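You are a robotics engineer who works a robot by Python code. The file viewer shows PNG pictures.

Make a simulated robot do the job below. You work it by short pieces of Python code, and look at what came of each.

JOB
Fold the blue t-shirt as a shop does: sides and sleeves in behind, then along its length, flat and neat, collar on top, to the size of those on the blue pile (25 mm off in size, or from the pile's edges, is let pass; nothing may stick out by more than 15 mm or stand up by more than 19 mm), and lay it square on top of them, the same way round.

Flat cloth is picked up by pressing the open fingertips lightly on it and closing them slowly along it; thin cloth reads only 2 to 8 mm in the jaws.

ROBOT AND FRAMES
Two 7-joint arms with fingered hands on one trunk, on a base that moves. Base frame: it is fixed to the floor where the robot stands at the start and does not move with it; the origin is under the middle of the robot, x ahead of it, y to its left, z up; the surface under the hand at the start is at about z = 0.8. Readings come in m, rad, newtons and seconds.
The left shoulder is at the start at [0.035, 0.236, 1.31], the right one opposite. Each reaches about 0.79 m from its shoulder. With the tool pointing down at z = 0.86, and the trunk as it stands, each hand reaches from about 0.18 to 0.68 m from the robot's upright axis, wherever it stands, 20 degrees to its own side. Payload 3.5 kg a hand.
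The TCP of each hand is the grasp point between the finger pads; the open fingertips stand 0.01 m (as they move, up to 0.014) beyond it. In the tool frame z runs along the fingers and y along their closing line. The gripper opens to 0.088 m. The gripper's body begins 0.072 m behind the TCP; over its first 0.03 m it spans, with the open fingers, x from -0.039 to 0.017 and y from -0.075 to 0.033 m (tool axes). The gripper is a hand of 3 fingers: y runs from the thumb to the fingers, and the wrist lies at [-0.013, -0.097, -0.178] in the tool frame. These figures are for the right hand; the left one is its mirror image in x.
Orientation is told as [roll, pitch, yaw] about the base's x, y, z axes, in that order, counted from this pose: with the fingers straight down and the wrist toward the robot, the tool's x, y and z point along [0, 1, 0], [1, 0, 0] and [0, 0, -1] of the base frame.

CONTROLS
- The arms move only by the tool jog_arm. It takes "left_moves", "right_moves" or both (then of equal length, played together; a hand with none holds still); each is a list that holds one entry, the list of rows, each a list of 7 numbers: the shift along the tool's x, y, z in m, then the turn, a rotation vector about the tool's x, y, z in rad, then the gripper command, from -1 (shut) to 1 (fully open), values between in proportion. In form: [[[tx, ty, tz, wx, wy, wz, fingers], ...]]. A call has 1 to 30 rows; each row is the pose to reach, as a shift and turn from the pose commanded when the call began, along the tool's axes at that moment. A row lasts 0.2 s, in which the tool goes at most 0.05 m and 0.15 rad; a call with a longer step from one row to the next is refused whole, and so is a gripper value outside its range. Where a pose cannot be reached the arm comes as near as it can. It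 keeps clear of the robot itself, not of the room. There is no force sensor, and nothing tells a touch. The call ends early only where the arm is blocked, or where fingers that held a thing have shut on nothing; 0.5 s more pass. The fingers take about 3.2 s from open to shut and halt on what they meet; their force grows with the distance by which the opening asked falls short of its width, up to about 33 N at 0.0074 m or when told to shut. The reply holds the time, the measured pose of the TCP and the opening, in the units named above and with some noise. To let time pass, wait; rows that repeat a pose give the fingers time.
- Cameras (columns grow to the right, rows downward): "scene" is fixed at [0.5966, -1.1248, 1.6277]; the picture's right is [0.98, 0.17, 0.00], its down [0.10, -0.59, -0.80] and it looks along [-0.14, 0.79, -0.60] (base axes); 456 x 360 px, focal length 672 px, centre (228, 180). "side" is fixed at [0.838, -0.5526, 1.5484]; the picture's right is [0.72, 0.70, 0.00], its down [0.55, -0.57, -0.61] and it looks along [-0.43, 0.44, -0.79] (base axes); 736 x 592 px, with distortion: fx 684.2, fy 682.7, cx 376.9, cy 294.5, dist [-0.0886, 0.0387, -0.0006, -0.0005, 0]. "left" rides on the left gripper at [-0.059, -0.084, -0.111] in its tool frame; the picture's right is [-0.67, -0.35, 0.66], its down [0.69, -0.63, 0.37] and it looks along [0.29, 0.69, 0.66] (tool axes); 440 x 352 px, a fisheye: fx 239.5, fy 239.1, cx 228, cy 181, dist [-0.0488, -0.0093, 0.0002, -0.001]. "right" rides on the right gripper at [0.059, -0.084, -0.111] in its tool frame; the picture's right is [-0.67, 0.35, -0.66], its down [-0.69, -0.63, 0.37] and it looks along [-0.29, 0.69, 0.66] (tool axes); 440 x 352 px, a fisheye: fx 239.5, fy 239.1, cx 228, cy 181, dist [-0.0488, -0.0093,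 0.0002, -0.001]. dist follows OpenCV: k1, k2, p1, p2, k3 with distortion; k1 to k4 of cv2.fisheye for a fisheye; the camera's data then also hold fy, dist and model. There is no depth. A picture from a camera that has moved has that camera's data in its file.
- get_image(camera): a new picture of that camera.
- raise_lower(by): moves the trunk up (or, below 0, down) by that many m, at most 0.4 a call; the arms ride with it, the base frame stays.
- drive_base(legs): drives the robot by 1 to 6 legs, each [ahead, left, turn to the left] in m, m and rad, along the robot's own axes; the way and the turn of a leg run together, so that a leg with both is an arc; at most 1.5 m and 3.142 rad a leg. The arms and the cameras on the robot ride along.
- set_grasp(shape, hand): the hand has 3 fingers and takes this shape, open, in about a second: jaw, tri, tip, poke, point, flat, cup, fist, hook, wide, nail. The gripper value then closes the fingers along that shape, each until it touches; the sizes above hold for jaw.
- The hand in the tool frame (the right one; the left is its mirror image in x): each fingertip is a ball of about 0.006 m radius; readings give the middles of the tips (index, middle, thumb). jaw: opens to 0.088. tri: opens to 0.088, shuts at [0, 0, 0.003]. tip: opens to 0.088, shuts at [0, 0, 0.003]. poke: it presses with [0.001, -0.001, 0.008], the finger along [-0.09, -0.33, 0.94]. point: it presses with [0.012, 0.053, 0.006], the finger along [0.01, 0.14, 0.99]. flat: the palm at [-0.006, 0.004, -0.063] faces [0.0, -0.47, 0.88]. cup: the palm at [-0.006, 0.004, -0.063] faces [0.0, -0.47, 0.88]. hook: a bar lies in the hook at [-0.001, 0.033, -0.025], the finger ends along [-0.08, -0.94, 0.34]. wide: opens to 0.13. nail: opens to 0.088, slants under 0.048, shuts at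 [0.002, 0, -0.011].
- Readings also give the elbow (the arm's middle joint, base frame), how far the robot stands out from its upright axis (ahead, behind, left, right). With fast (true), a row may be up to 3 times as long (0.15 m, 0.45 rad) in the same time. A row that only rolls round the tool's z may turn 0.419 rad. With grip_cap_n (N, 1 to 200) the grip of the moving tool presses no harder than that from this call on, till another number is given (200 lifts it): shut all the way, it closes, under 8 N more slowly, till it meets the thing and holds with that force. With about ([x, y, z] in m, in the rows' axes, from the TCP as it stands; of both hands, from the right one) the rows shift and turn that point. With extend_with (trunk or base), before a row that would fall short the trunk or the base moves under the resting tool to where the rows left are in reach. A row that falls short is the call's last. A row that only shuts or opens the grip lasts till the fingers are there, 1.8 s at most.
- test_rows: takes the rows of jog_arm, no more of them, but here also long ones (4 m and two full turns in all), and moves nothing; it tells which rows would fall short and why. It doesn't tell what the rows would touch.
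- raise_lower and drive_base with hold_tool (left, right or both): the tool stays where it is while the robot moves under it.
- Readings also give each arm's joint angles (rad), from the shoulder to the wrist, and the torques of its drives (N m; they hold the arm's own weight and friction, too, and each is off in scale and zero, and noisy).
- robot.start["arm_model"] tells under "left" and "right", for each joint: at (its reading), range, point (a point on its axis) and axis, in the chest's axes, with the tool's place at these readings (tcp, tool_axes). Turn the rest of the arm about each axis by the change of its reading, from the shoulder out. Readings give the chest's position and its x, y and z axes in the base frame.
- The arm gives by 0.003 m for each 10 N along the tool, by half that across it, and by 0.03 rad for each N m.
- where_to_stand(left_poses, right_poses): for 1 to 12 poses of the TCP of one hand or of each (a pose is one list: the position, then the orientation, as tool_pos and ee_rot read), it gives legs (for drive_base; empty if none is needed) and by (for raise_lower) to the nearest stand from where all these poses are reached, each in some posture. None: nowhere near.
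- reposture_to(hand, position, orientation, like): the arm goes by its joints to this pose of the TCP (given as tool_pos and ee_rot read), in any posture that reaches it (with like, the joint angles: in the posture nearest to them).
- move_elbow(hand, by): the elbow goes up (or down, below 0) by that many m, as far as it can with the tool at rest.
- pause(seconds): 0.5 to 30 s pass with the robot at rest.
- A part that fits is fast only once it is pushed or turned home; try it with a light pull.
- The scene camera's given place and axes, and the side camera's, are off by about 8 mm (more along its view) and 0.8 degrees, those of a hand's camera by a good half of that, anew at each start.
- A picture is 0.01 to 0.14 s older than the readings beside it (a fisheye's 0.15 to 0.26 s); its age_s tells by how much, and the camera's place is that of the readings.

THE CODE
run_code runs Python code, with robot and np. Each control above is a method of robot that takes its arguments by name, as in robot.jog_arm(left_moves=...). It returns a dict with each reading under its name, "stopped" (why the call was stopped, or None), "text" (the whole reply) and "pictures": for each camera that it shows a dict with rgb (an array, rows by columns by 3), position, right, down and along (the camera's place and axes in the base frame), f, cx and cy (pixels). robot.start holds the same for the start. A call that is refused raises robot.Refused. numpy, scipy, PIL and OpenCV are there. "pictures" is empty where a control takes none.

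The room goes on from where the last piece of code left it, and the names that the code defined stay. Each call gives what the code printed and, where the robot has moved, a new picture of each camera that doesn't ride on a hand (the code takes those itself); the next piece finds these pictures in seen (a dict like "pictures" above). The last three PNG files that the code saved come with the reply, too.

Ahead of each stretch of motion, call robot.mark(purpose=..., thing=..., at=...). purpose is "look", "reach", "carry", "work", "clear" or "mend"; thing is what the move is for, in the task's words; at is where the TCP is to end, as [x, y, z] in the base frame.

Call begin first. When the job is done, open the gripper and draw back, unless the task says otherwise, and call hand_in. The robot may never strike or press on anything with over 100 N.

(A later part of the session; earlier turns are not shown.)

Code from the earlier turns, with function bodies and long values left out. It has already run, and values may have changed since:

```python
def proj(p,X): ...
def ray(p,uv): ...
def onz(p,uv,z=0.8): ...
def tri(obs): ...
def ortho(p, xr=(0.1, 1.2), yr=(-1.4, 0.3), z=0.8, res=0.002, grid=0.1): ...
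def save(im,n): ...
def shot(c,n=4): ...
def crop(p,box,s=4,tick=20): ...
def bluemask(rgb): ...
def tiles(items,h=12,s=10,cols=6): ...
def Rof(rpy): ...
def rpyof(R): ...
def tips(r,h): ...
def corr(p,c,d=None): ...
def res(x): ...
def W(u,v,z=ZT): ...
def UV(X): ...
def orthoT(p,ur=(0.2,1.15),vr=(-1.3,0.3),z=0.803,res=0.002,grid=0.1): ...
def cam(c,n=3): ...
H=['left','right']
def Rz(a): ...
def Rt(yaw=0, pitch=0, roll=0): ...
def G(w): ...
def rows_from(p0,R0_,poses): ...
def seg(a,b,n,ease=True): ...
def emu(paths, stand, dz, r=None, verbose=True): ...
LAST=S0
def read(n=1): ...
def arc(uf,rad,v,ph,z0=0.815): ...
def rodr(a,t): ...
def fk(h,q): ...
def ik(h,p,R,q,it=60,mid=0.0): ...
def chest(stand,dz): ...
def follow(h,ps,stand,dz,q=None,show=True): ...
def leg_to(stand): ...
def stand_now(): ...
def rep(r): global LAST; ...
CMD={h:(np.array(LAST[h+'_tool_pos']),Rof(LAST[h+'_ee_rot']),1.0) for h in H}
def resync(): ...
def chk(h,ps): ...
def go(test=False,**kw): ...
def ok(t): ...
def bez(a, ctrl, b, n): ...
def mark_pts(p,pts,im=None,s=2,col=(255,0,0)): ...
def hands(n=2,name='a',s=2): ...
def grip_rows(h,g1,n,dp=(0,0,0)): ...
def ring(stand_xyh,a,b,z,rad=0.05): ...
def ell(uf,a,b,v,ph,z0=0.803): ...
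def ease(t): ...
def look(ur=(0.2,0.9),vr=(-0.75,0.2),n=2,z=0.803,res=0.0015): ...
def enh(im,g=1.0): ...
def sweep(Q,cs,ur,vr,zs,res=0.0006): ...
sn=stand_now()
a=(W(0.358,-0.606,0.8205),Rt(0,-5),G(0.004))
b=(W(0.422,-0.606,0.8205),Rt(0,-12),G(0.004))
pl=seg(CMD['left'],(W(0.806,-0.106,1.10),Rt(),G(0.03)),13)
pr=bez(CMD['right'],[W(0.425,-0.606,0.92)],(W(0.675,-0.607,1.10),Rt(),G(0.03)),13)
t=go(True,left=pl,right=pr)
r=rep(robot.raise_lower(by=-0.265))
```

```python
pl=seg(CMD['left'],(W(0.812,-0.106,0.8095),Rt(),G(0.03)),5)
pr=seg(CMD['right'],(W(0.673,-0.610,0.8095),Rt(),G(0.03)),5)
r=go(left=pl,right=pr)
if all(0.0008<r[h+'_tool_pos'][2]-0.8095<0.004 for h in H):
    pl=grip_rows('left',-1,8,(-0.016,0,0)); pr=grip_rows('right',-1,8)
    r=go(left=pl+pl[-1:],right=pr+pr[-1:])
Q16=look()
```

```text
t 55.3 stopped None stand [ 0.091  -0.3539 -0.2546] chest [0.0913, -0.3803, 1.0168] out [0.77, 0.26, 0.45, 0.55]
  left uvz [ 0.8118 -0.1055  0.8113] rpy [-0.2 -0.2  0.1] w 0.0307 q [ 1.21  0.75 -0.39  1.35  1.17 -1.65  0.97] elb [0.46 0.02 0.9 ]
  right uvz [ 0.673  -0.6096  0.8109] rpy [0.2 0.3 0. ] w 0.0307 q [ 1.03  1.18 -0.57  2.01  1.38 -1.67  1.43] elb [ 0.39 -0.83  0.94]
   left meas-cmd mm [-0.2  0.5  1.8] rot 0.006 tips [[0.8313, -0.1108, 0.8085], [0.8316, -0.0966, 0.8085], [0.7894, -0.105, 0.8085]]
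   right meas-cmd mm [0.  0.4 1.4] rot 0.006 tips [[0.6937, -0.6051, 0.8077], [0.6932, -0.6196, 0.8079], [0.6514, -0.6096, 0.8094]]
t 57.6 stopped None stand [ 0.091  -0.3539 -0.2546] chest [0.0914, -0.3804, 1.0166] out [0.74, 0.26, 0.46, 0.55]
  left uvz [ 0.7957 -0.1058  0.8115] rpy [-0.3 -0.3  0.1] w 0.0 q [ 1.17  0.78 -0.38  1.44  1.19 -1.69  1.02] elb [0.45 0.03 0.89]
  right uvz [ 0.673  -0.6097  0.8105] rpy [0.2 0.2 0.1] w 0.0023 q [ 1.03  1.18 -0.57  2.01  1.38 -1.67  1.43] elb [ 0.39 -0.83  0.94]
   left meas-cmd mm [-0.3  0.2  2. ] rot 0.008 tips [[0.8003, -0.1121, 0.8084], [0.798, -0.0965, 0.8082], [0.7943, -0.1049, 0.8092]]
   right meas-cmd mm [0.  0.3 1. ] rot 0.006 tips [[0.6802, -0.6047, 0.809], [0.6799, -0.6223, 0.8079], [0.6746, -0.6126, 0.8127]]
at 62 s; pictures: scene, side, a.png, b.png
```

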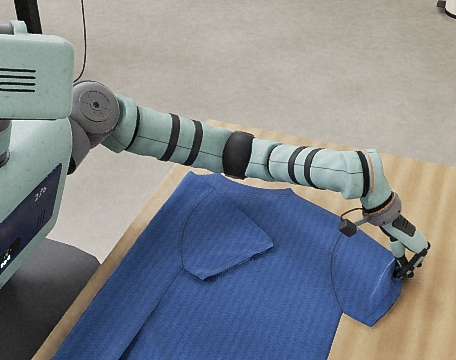

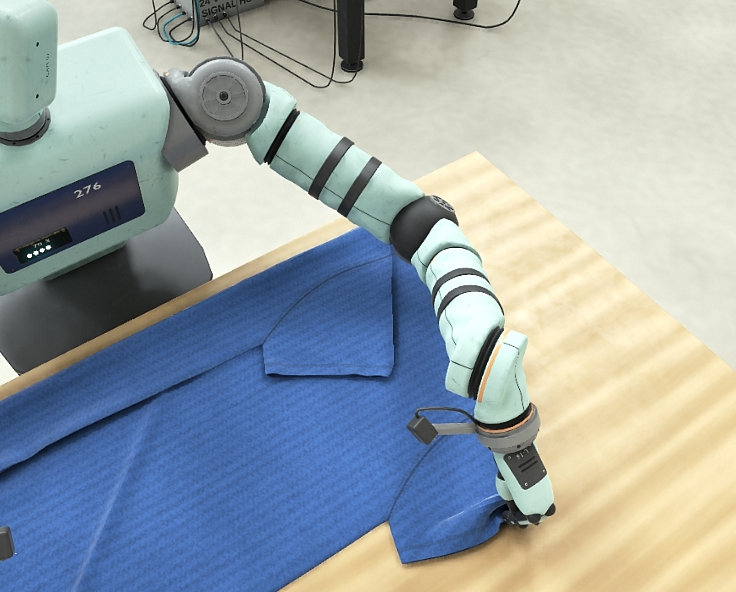

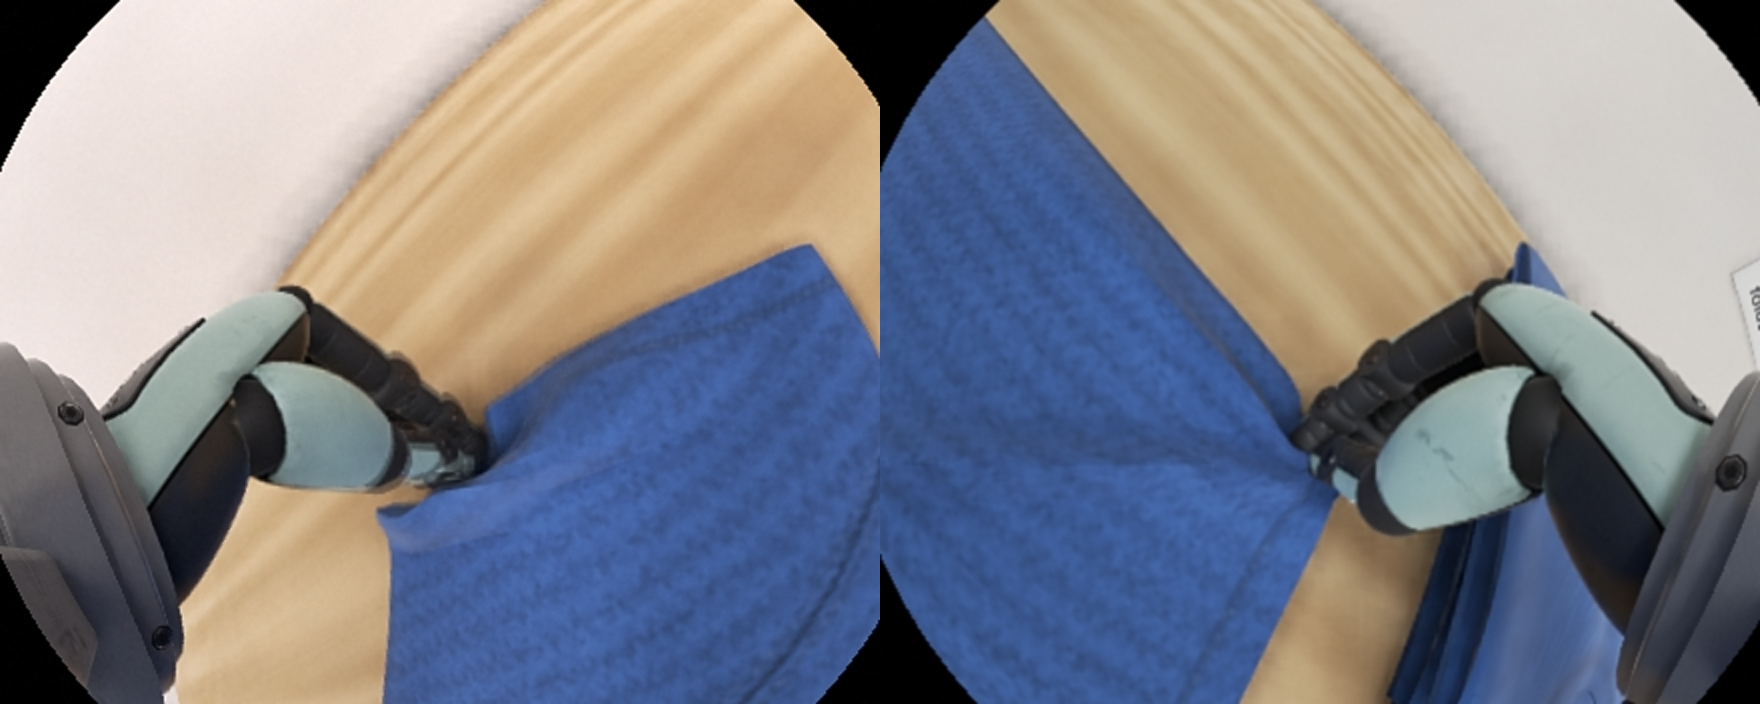

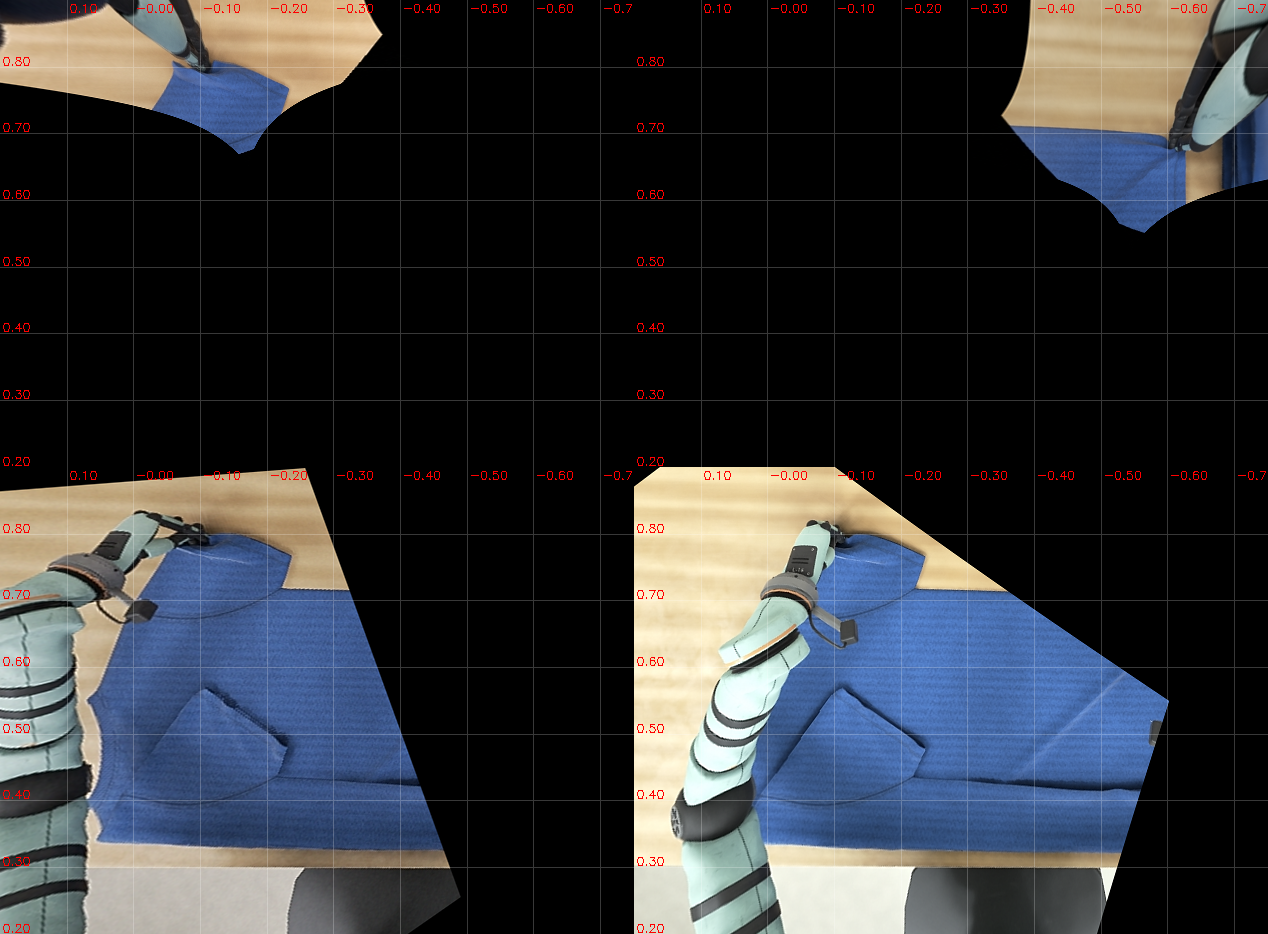

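```python
ps=[cam('left',1) for i in range(3)]
save(np.hstack([crop(p,(150,160,290,290),4) for p in ps]),'a')
save(np.hstack([crop(cam('side',2),(440,440,580,570),5),crop(cam('scene',2),(330,210,456,340),5)]),'b')
print(LAST['left_fingertips'])
```

```text
[[-0.0063, 0.0046, 0.0032], [0.0093, 0.0023, 0.0033], [0.0009, -0.0014, 0.0023]]
at 70 s; pictures: a.png, b.png
```

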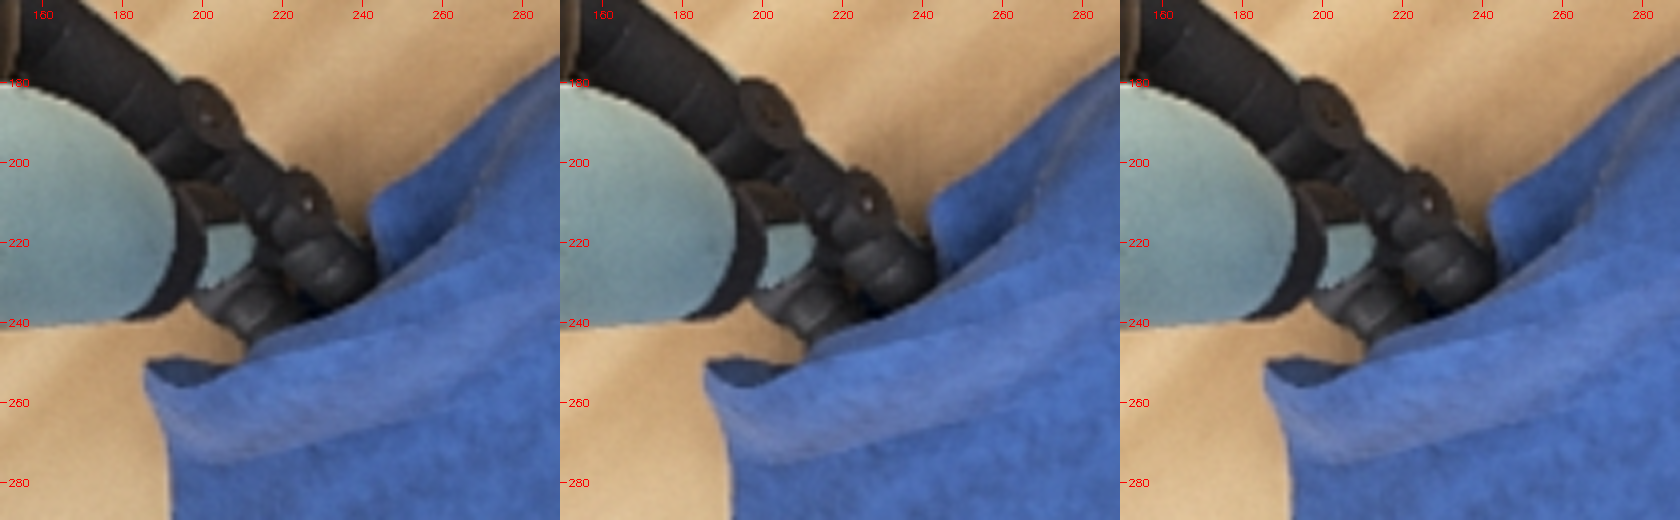

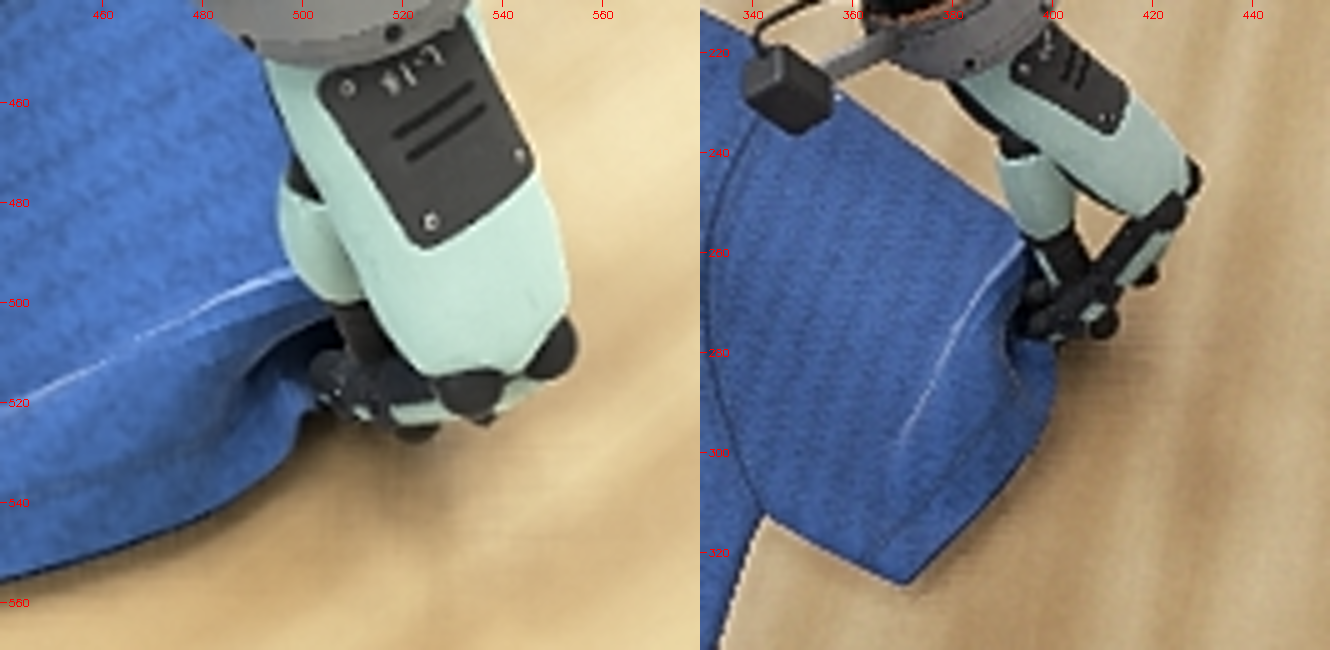

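```python
robot.mark(purpose='mend',thing='blue t-shirt: pinch the far sleeve anew',at=W(0.808,-0.106,0.81).tolist())
pl=grip_rows('left',G(0.046),10,(0.012,0,0))
r=go(left=pl+pl[-1:],grip_cap_n=12)
Q17=look(ur=(0.55,0.95),vr=(-0.4,0.1),res=0.001)
```

```text
t 73.0 stopped None stand [ 0.091  -0.3539 -0.2546] chest [0.0918, -0.3802, 1.0164] out [0.77, 0.26, 0.45, 0.55]
  left uvz [ 0.8085 -0.1058  0.8104] rpy [-0.2  0.   0.1] w 0.0586 q [ 1.2   0.76 -0.39  1.37  1.18 -1.66  0.98] elb [0.46 0.02 0.9 ]
  right uvz [ 0.6733 -0.6099  0.8118] rpy [0.1 0.1 0. ] w 0.0006 q [ 1.03  1.18 -0.57  2.02  1.38 -1.67  1.43] elb [ 0.39 -0.83  0.94]
   left meas-cmd mm [0.5 0.2 0.9] rot 0.005 tips [[0.8402, -0.1109, 0.8062], [0.8409, -0.0965, 0.8074], [0.7662, -0.1063, 0.8088]]
   right meas-cmd mm [0.3 0.1 2.3] rot 0.003 tips [[0.6755, -0.605, 0.8103], [0.6827, -0.6178, 0.808], [0.6763, -0.6117, 0.8133]]
at 74 s; pictures: scene, side, a.png, b.png
```

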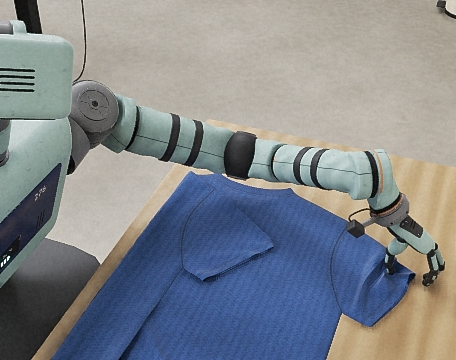

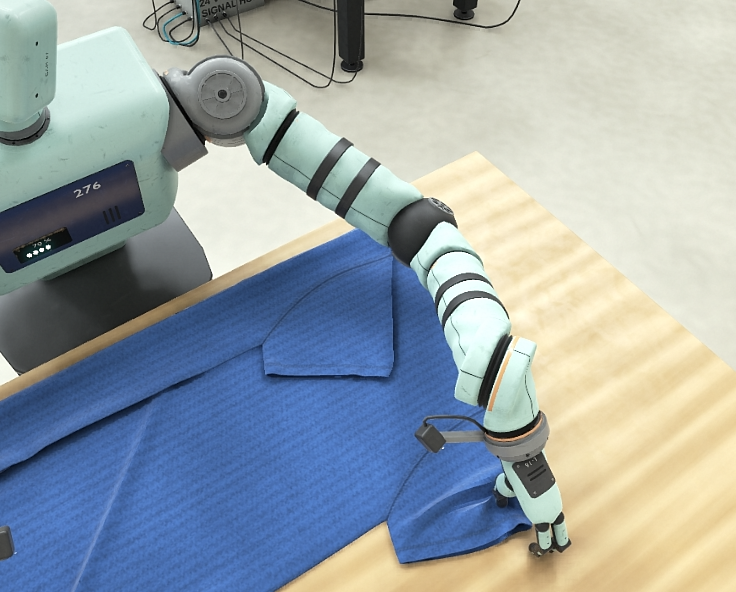

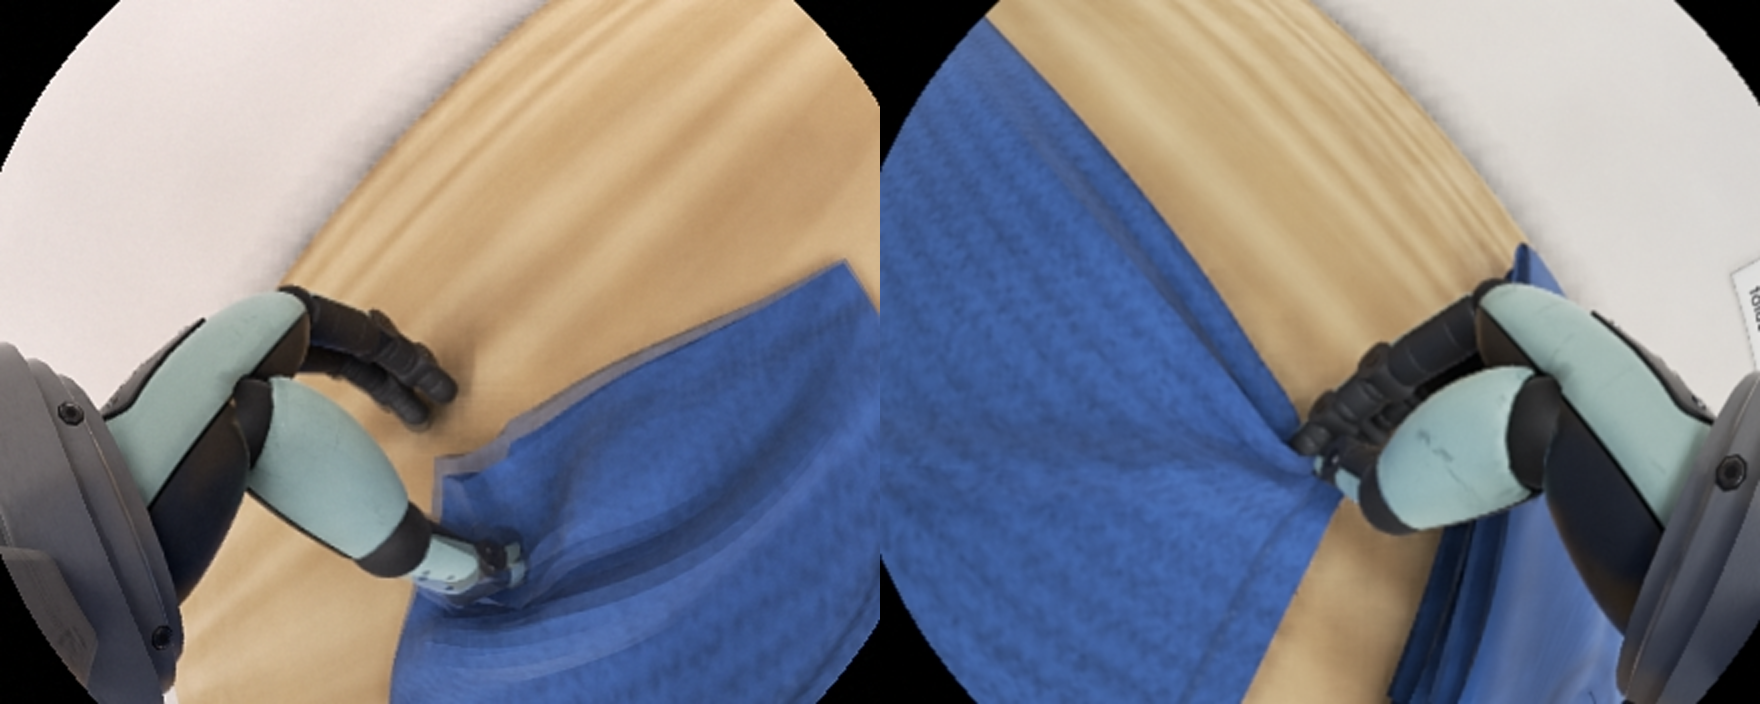

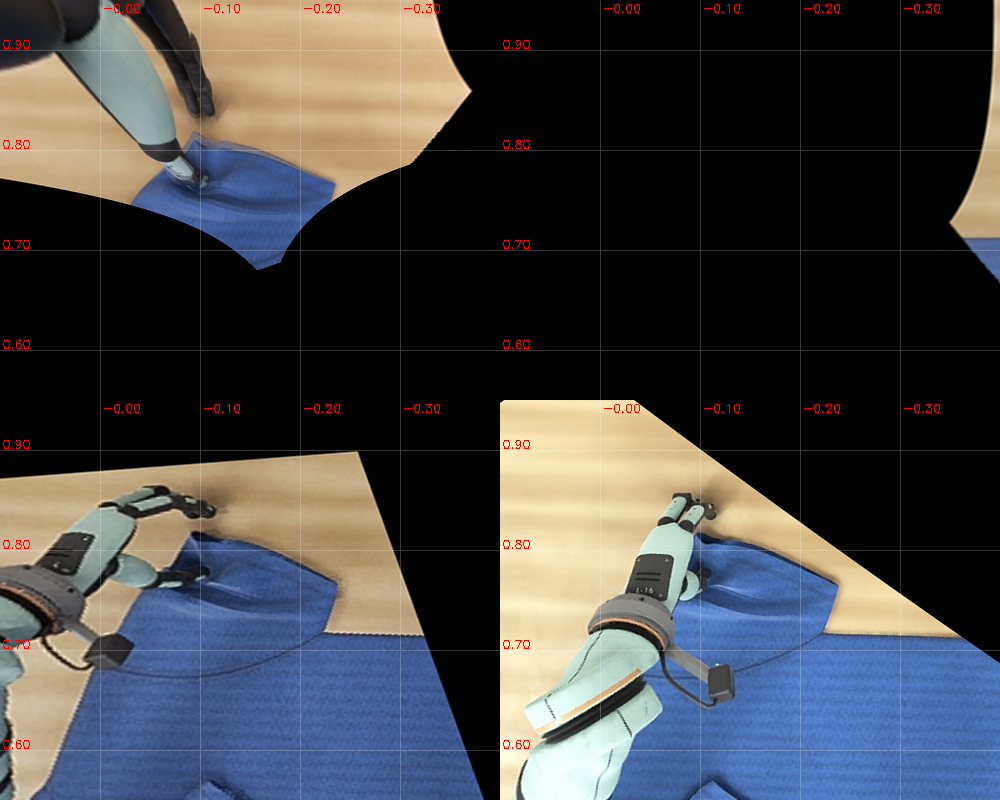

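```python
pl=grip_rows('left',-1,11,(0.0,0,-0.0005)); pr=[CMD['right']]*11
r=go(left=pl+pl[-1:],right=pr+pr[-1:],grip_cap_n=9)
print(r['left_fingertips'],r['right_fingertips'])
Q18=look(ur=(0.55,0.95),vr=(-0.7,0.1),res=0.0012,n=1)
```

```text
t 78.5 stopped None stand [ 0.091  -0.3539 -0.2546] chest [0.0914, -0.38, 1.0165] out [0.76, 0.26, 0.45, 0.55]
  left uvz [ 0.808  -0.1055  0.8104] rpy [-0.3 -0.2  0.1] w 0.0055 q [ 1.2   0.76 -0.39  1.37  1.17 -1.66  0.98] elb [0.46 0.02 0.9 ]
  right uvz [ 0.6731 -0.6094  0.8125] rpy [0.1 0.1 0. ] w 0.0 q [ 1.03  1.18 -0.57  2.02  1.38 -1.67  1.43] elb [ 0.39 -0.83  0.94]
   left meas-cmd mm [0.  0.5 1.4] rot 0.007 tips [[0.8137, -0.1099, 0.8075], [0.8145, -0.0957, 0.8067], [0.8008, -0.1066, 0.8102]]
   right meas-cmd mm [0.1 0.6 3. ] rot 0.003 tips [[0.6763, -0.6029, 0.8089], [0.6833, -0.6193, 0.8074], [0.6749, -0.6126, 0.8132]]
[[-0.0044, 0.0056, 0.0029], [0.0098, 0.0065, 0.0037], [-0.001, -0.0072, 0.0002]] [[0.0065, 0.0032, 0.0036], [-0.0099, 0.0102, 0.0051], [-0.0032, 0.0018, -0.0007]]
at 78 s; pictures: scene, side, a.png, b.png
```

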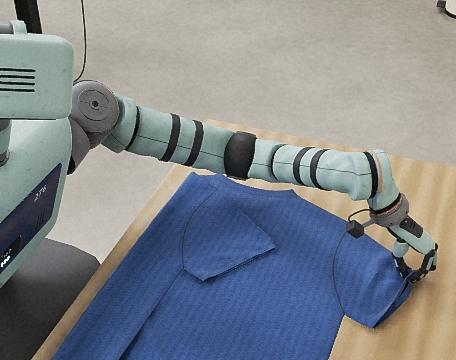

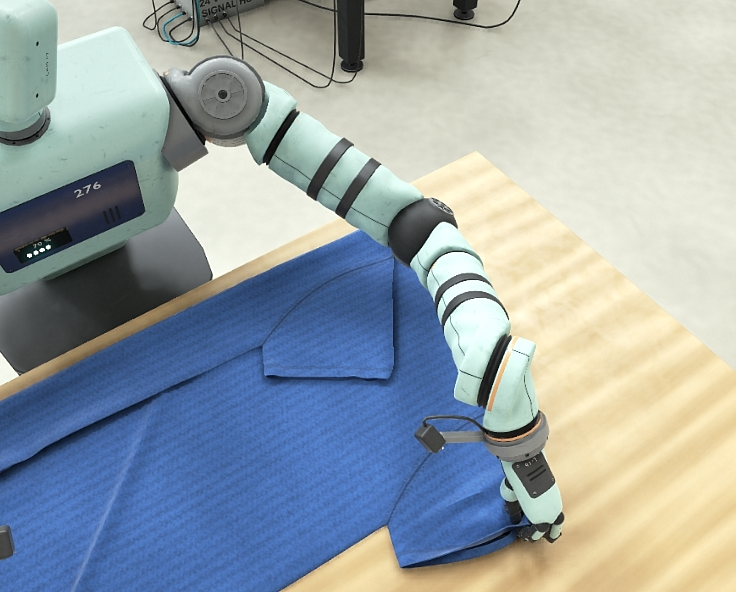

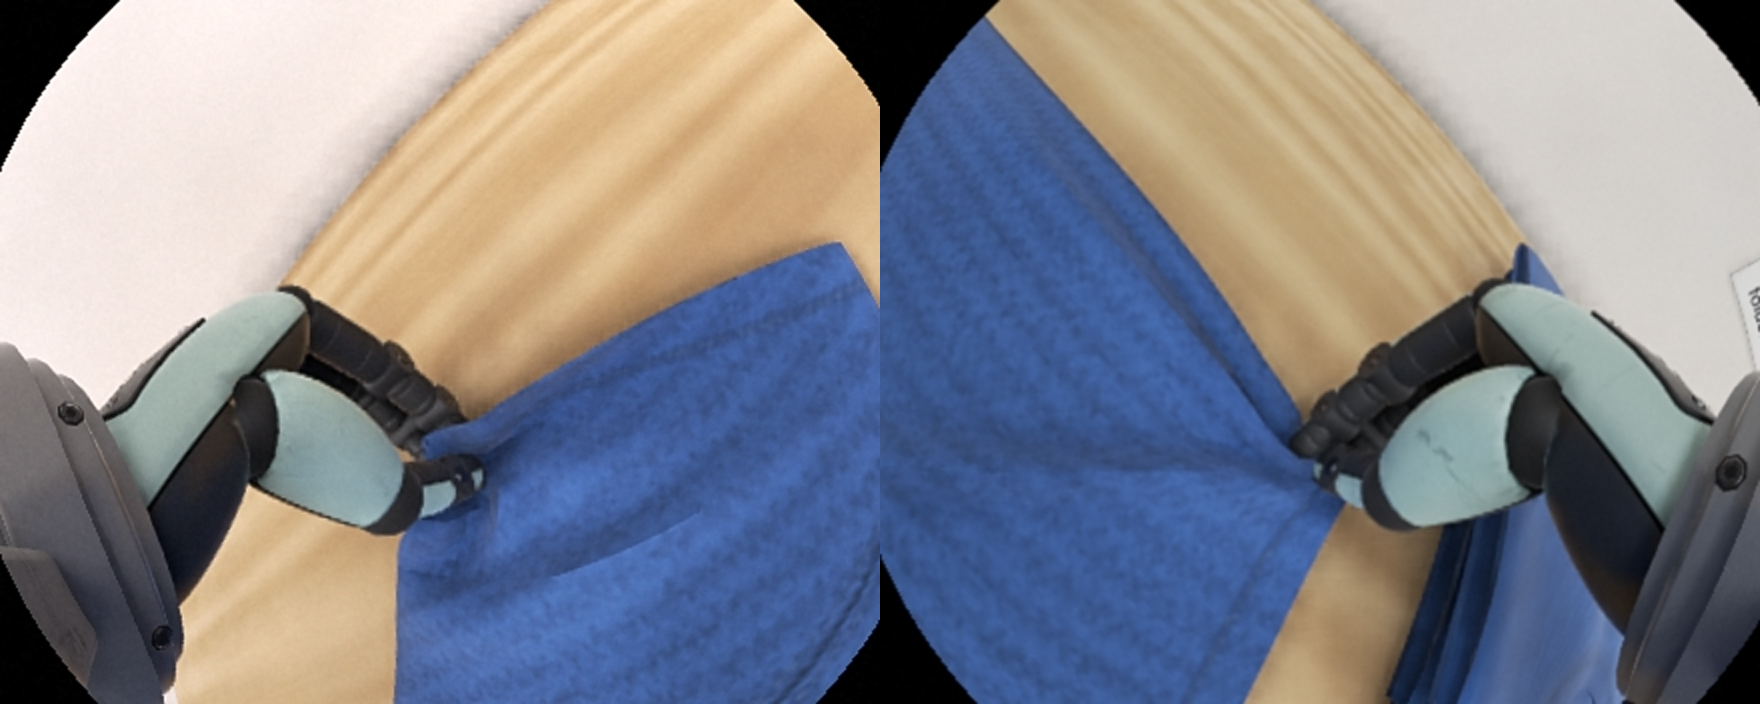

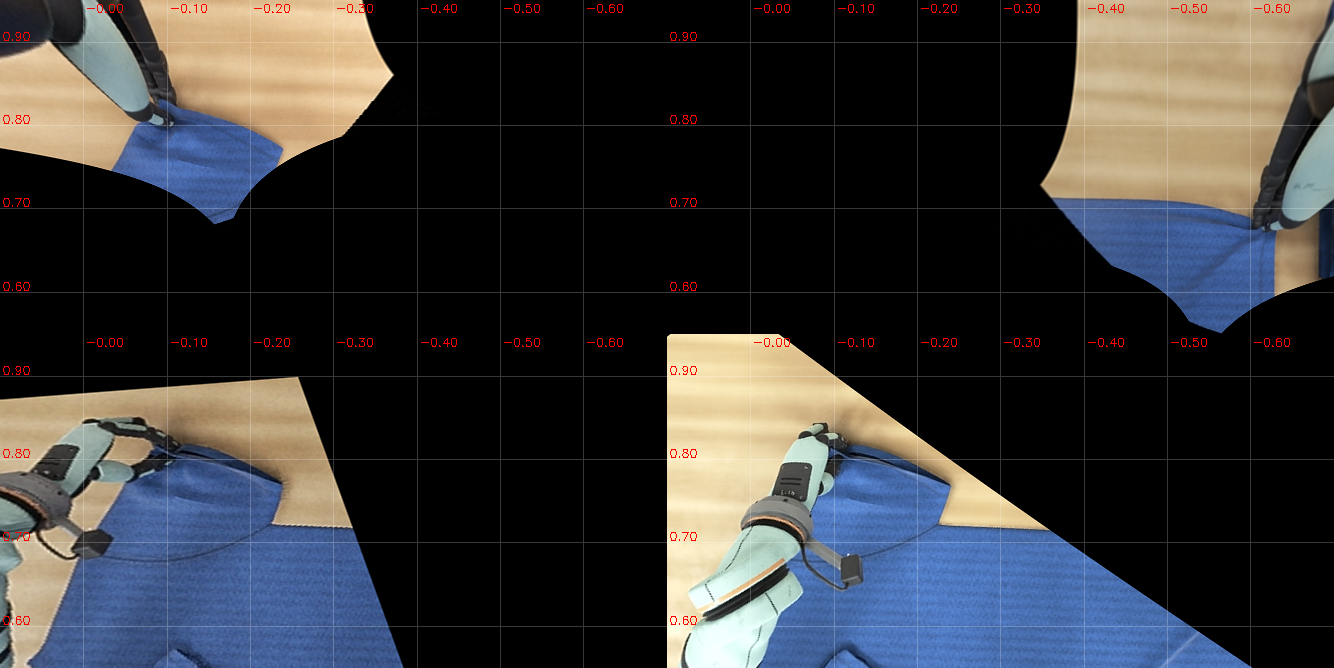

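```python
robot.mark(purpose='work',thing='blue t-shirt: fold the far side and sleeve in',at=W(0.425,-0.106,0.84).tolist())
n=12; pl=[];pr=[]
for i in range(1,n+1):
    t=ease(i/n); phl=178-t*(178-88); phr=175-t*(175-88); pit=-12*t
    pl.append((ell(0.612,0.196,0.19,-0.106-0.003*t,phl),Rt(0,pit),-1))
    pr.append((ell(0.598,0.075,0.082,-0.610+0.0*t,phr),Rt(0,pit),-1))
t=go(True,left=pl,right=pr)
if ok(t):
    r=go(left=pl,right=pr); print(r['left_fingertips'],r['right_fingertips']); Q19=look(n=1)
```

```text
{'left': (np.float64(0.0315), 0.022), 'right': (np.float64(0.0124), 0.022)} every row is in reach
t 82.0 stopped None stand [ 0.091  -0.3539 -0.2546] chest [0.0933, -0.3804, 1.0152] out [0.55, 0.26, 0.56, 0.58]
  left uvz [ 0.6068 -0.1076  0.9909] rpy [  0.  -11.6  -0.1] w 0.0046 q [ 1.17  1.32 -0.17  2.31  1.87 -2.15  1.76] elb [0.38 0.13 1.  ]
  right uvz [ 0.5963 -0.6097  0.8835] rpy [  0.3 -11.3  -0.1] w 0.0 q [ 0.91  1.47 -0.38  2.45  1.39 -1.66  1.7 ] elb [ 0.33 -0.87  1.  ]
   left meas-cmd mm [ 1.6  1.4 -2. ] rot 0.008 tips [[0.612, -0.112, 0.9885], [0.6122, -0.0984, 0.9899], [0.6002, -0.1075, 0.9886]]
   right meas-cmd mm [ 0.9  0.3 -1.5] rot 0.013 tips [[0.6002, -0.6032, 0.8806], [0.6073, -0.6196, 0.8804], [0.5985, -0.6137, 0.8839]]
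[[-0.0044, 0.0047, 0.0034], [0.0092, 0.0051, 0.0021], [0.0001, -0.0069, 0.0009]] [[0.0065, 0.0032, 0.0036], [-0.0099, 0.0102, 0.0051], [-0.0039, 0.0022, 0.0]]
at 83 s; pictures: scene, side, a.png, b.png
```

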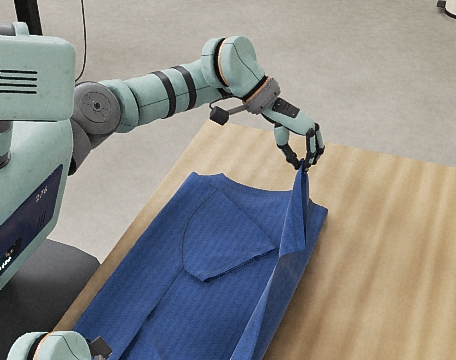

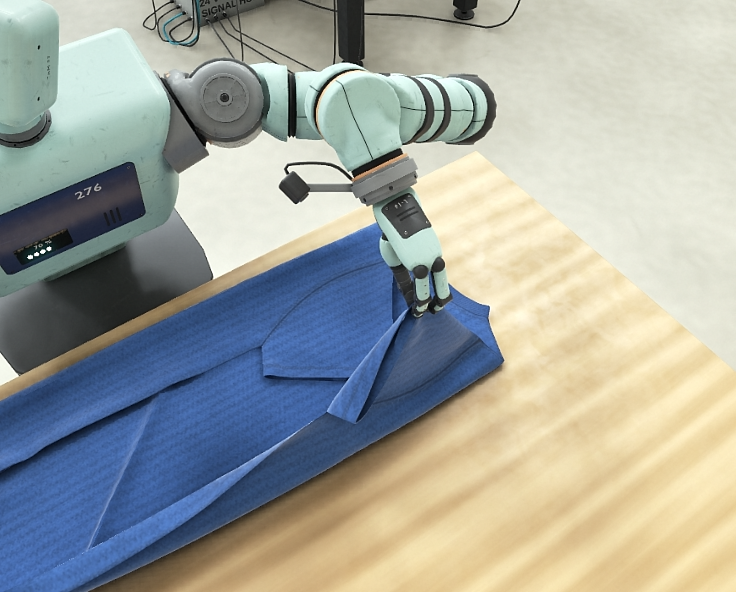

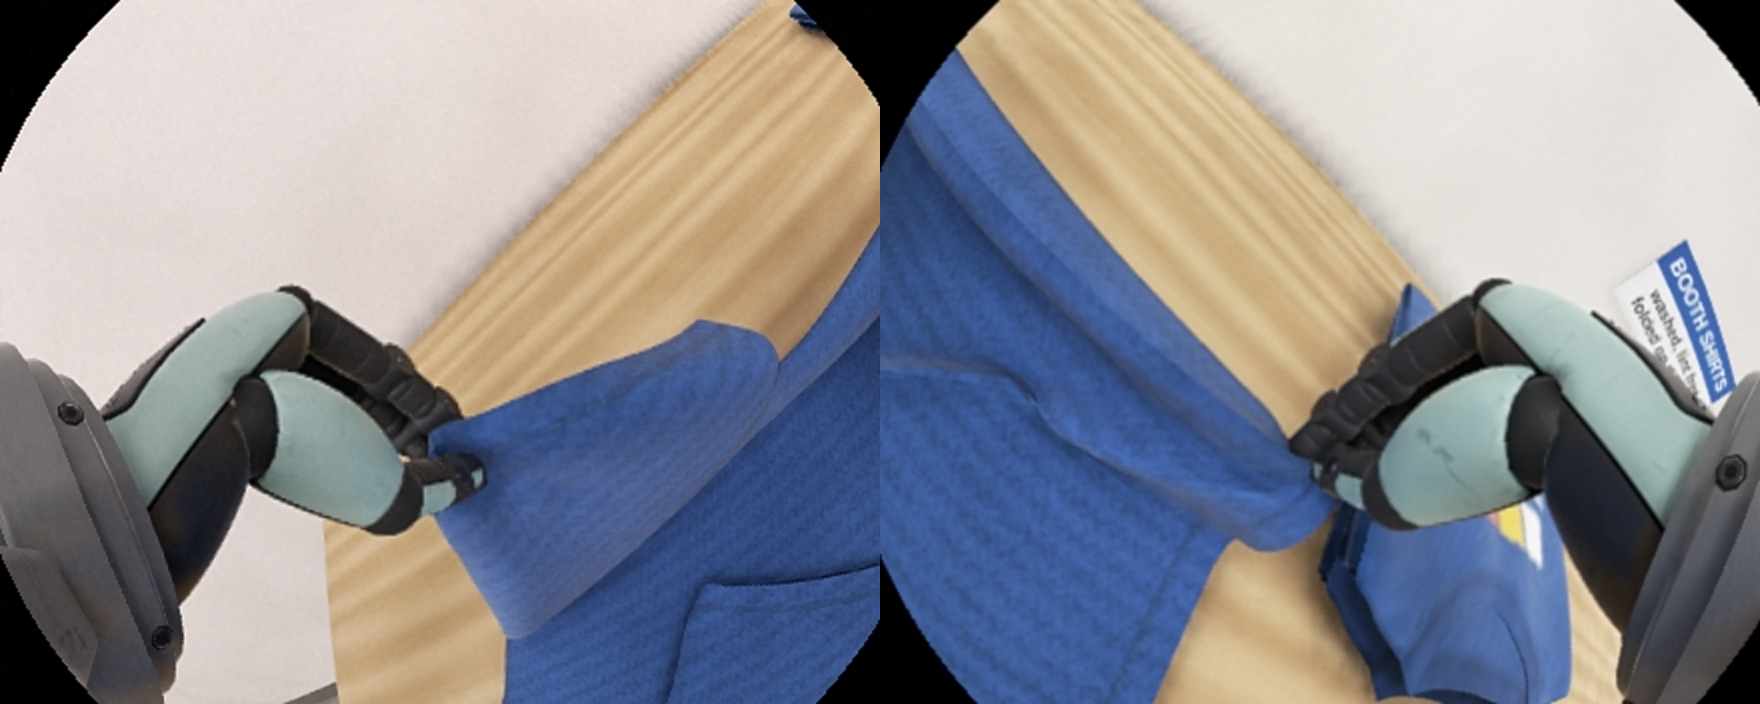

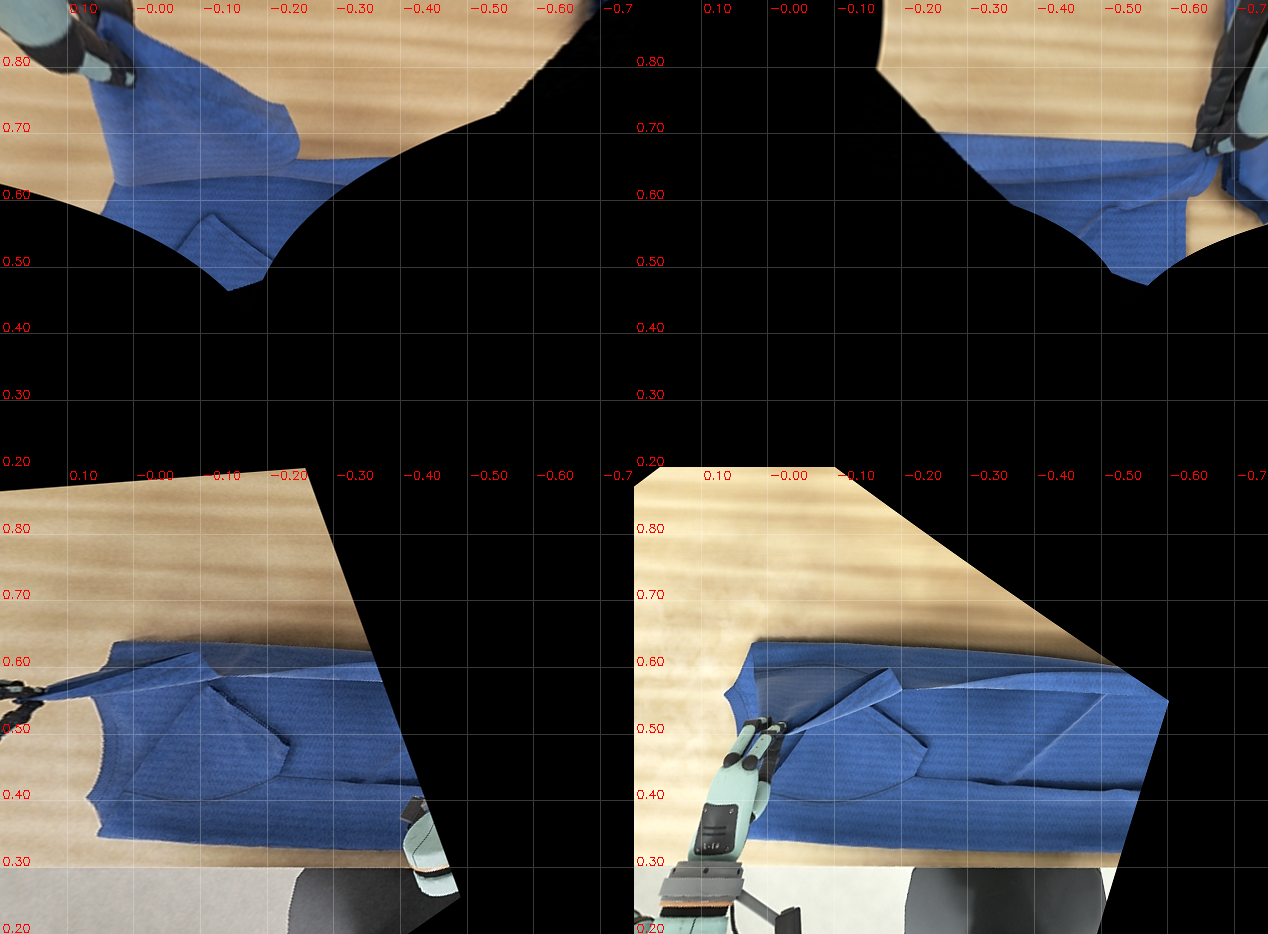

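```python
r=rep(robot.raise_lower(by=0.265,hold_tool='both')); print(r['chest axes']); resync()
pl=bez(CMD['left'],[W(0.50,-0.11,0.95)],(W(0.425,-0.112,0.845),Rt(0,-25),-1),13)
pr=bez(CMD['right'],[W(0.55,-0.610,0.872)],(W(0.527,-0.610,0.835),Rt(0,-25),-1),13)
t=go(True,left=pl,right=pr)
Q20=look(n=1)
```

```text
t 87.7 stopped None stand [ 0.091  -0.3539 -0.2546] chest [0.0042, -0.3632, 1.2964] out [0.55, 0.26, 0.51, 0.52]
  left uvz [ 0.6065 -0.108   0.9896] rpy [  0.  -11.7   0. ] w 0.0046 q [ 0.4   0.76 -0.47  1.91  0.7  -1.36  1.15] elb [0.24 0.07 1.1 ]
  right uvz [ 0.596  -0.6099  0.8825] rpy [  0.5 -11.6  -0.1] w 0.0 q [ 0.46  0.85 -0.86  1.68  0.39 -0.97  1.39] elb [ 0.25 -0.8   1.11]
[[0.9815, -0.19, -0.0218], [0.1901, 0.9818, 0.0], [0.0214, -0.0042, 0.9998]]
{'left': (np.float64(0.0226), 0.022), 'right': (np.float64(0.0083), 0.023)} every row is in reach
at 89 s; pictures: scene, side, a.png, b.png
```

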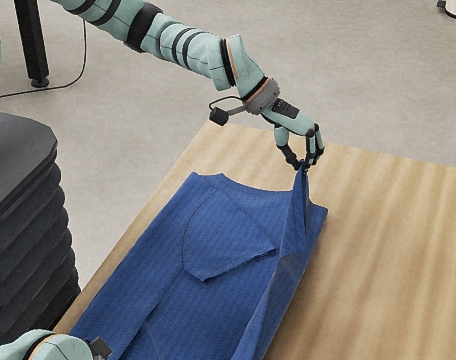

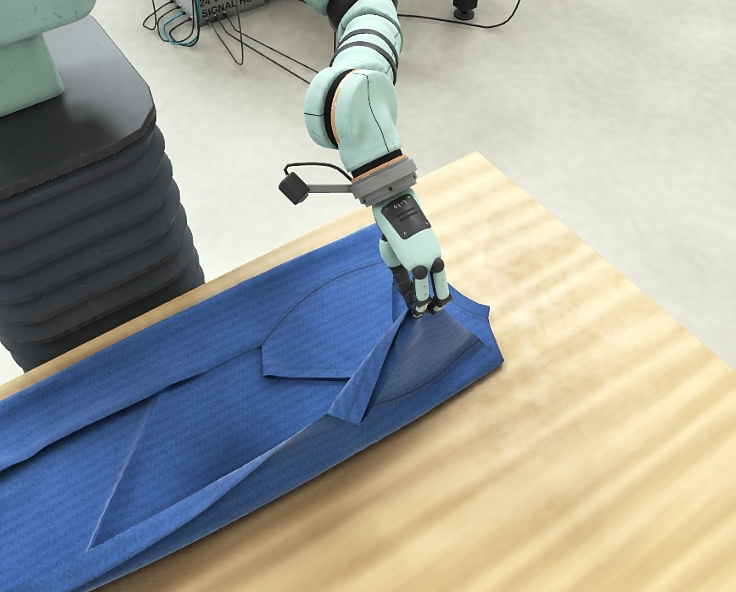

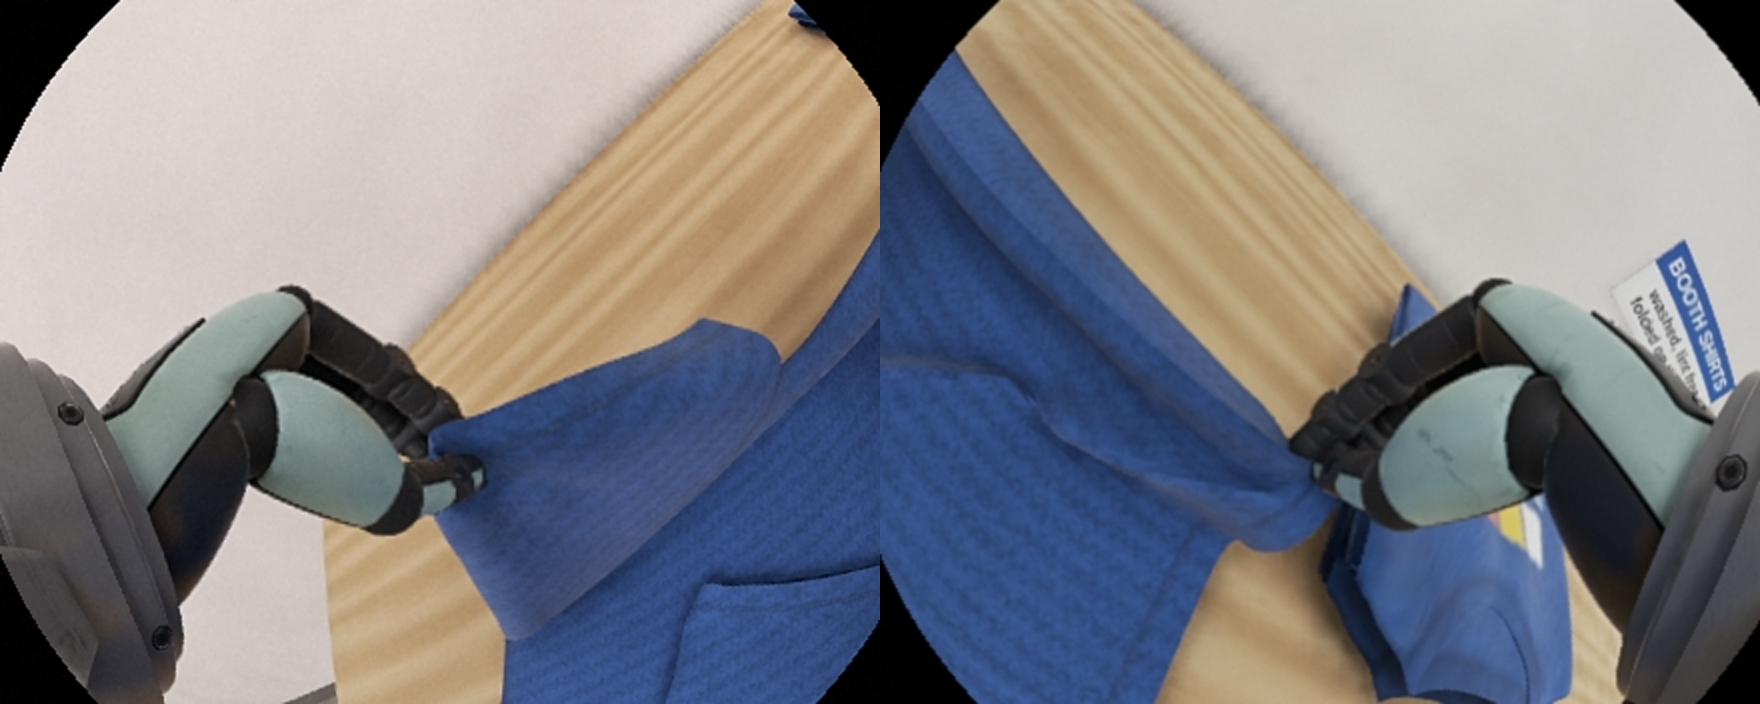

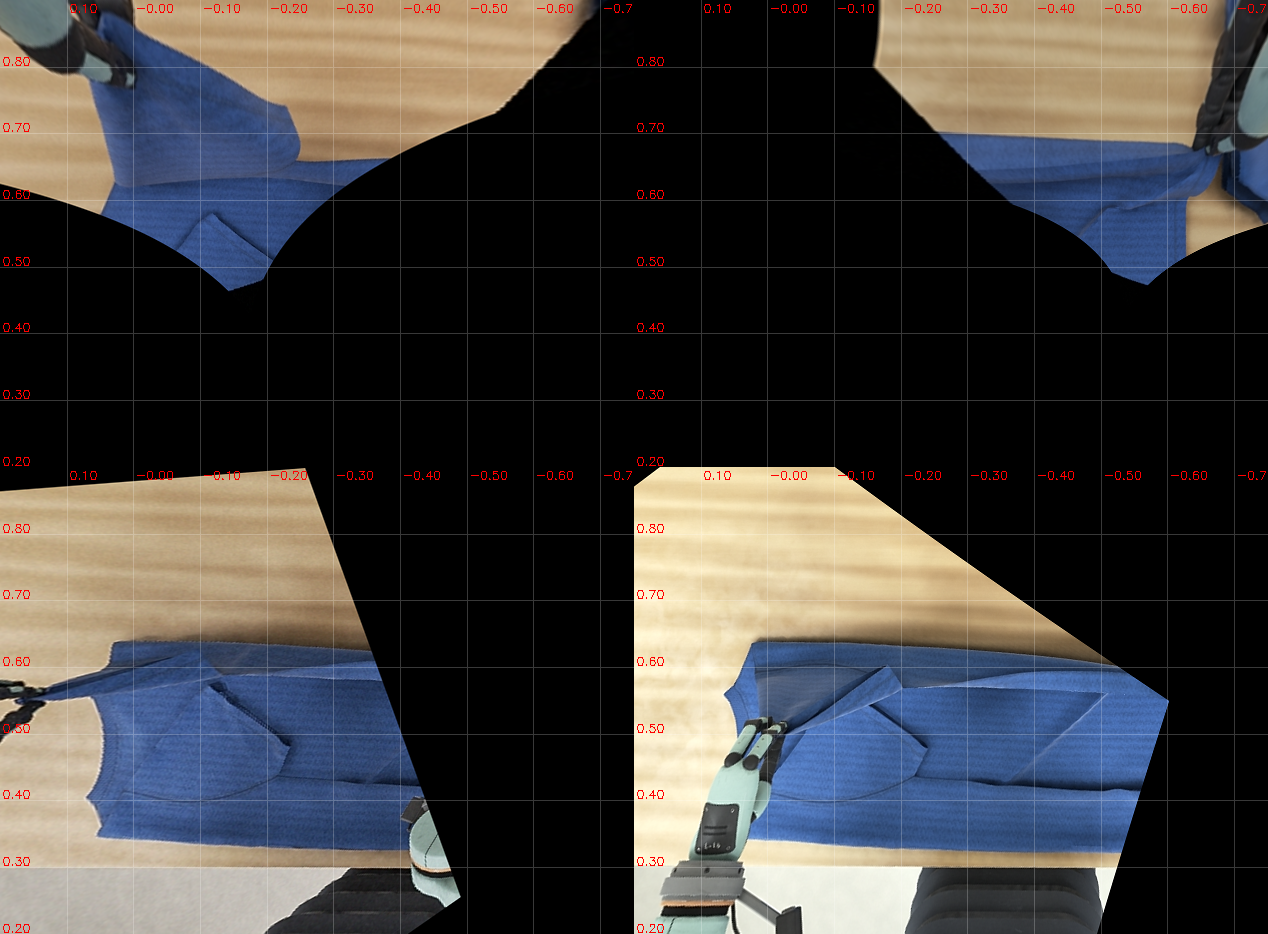

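```python
pl=bez(CMD['left'],[W(0.49,-0.112,0.965)],(W(0.405,-0.116,0.845),Rt(0,-25),-1),13)
pr=bez(CMD['right'],[W(0.55,-0.610,0.872)],(W(0.527,-0.610,0.835),Rt(0,-25),-1),13)
t=go(True,left=pl,right=pr)
if ok(t):
    r=go(left=pl,right=pr); Q21=look(ur=(0.25,0.75),n=2,res=0.0012)
```

```text
{'left': (np.float64(0.0244), 0.022), 'right': (np.float64(0.0083), 0.023)} every row is in reach
t 92.2 stopped None stand [ 0.091  -0.3539 -0.2546] chest [0.0023, -0.3629, 1.2964] out [0.47, 0.26, 0.48, 0.51]
  left uvz [ 0.4066 -0.1151  0.8444] rpy [ -0.1 -25.   -0.1] w 0.0046 q [-0.38  0.62 -0.55  2.02 -0.56 -0.71  1.44] elb [0.01 0.04 1.06]
  right uvz [ 0.5279 -0.6105  0.8357] rpy [ -0.2 -25.2   0.1] w 0.0 q [ 0.1   0.74 -0.76  1.73 -0.36 -0.79  1.66] elb [ 0.15 -0.78  1.06]
   left meas-cmd mm [ 1.6  0.9 -0.6] rot 0.003 tips [[0.4123, -0.1195, 0.8433], [0.4121, -0.1059, 0.8446], [0.4007, -0.115, 0.8407]]
   right meas-cmd mm [ 0.9 -0.5  0.7] rot 0.005 tips [[0.5323, -0.604, 0.8338], [0.5393, -0.6204, 0.8355], [0.5299, -0.6144, 0.8367]]
at 93 s; pictures: scene, side, a.png, b.png
```

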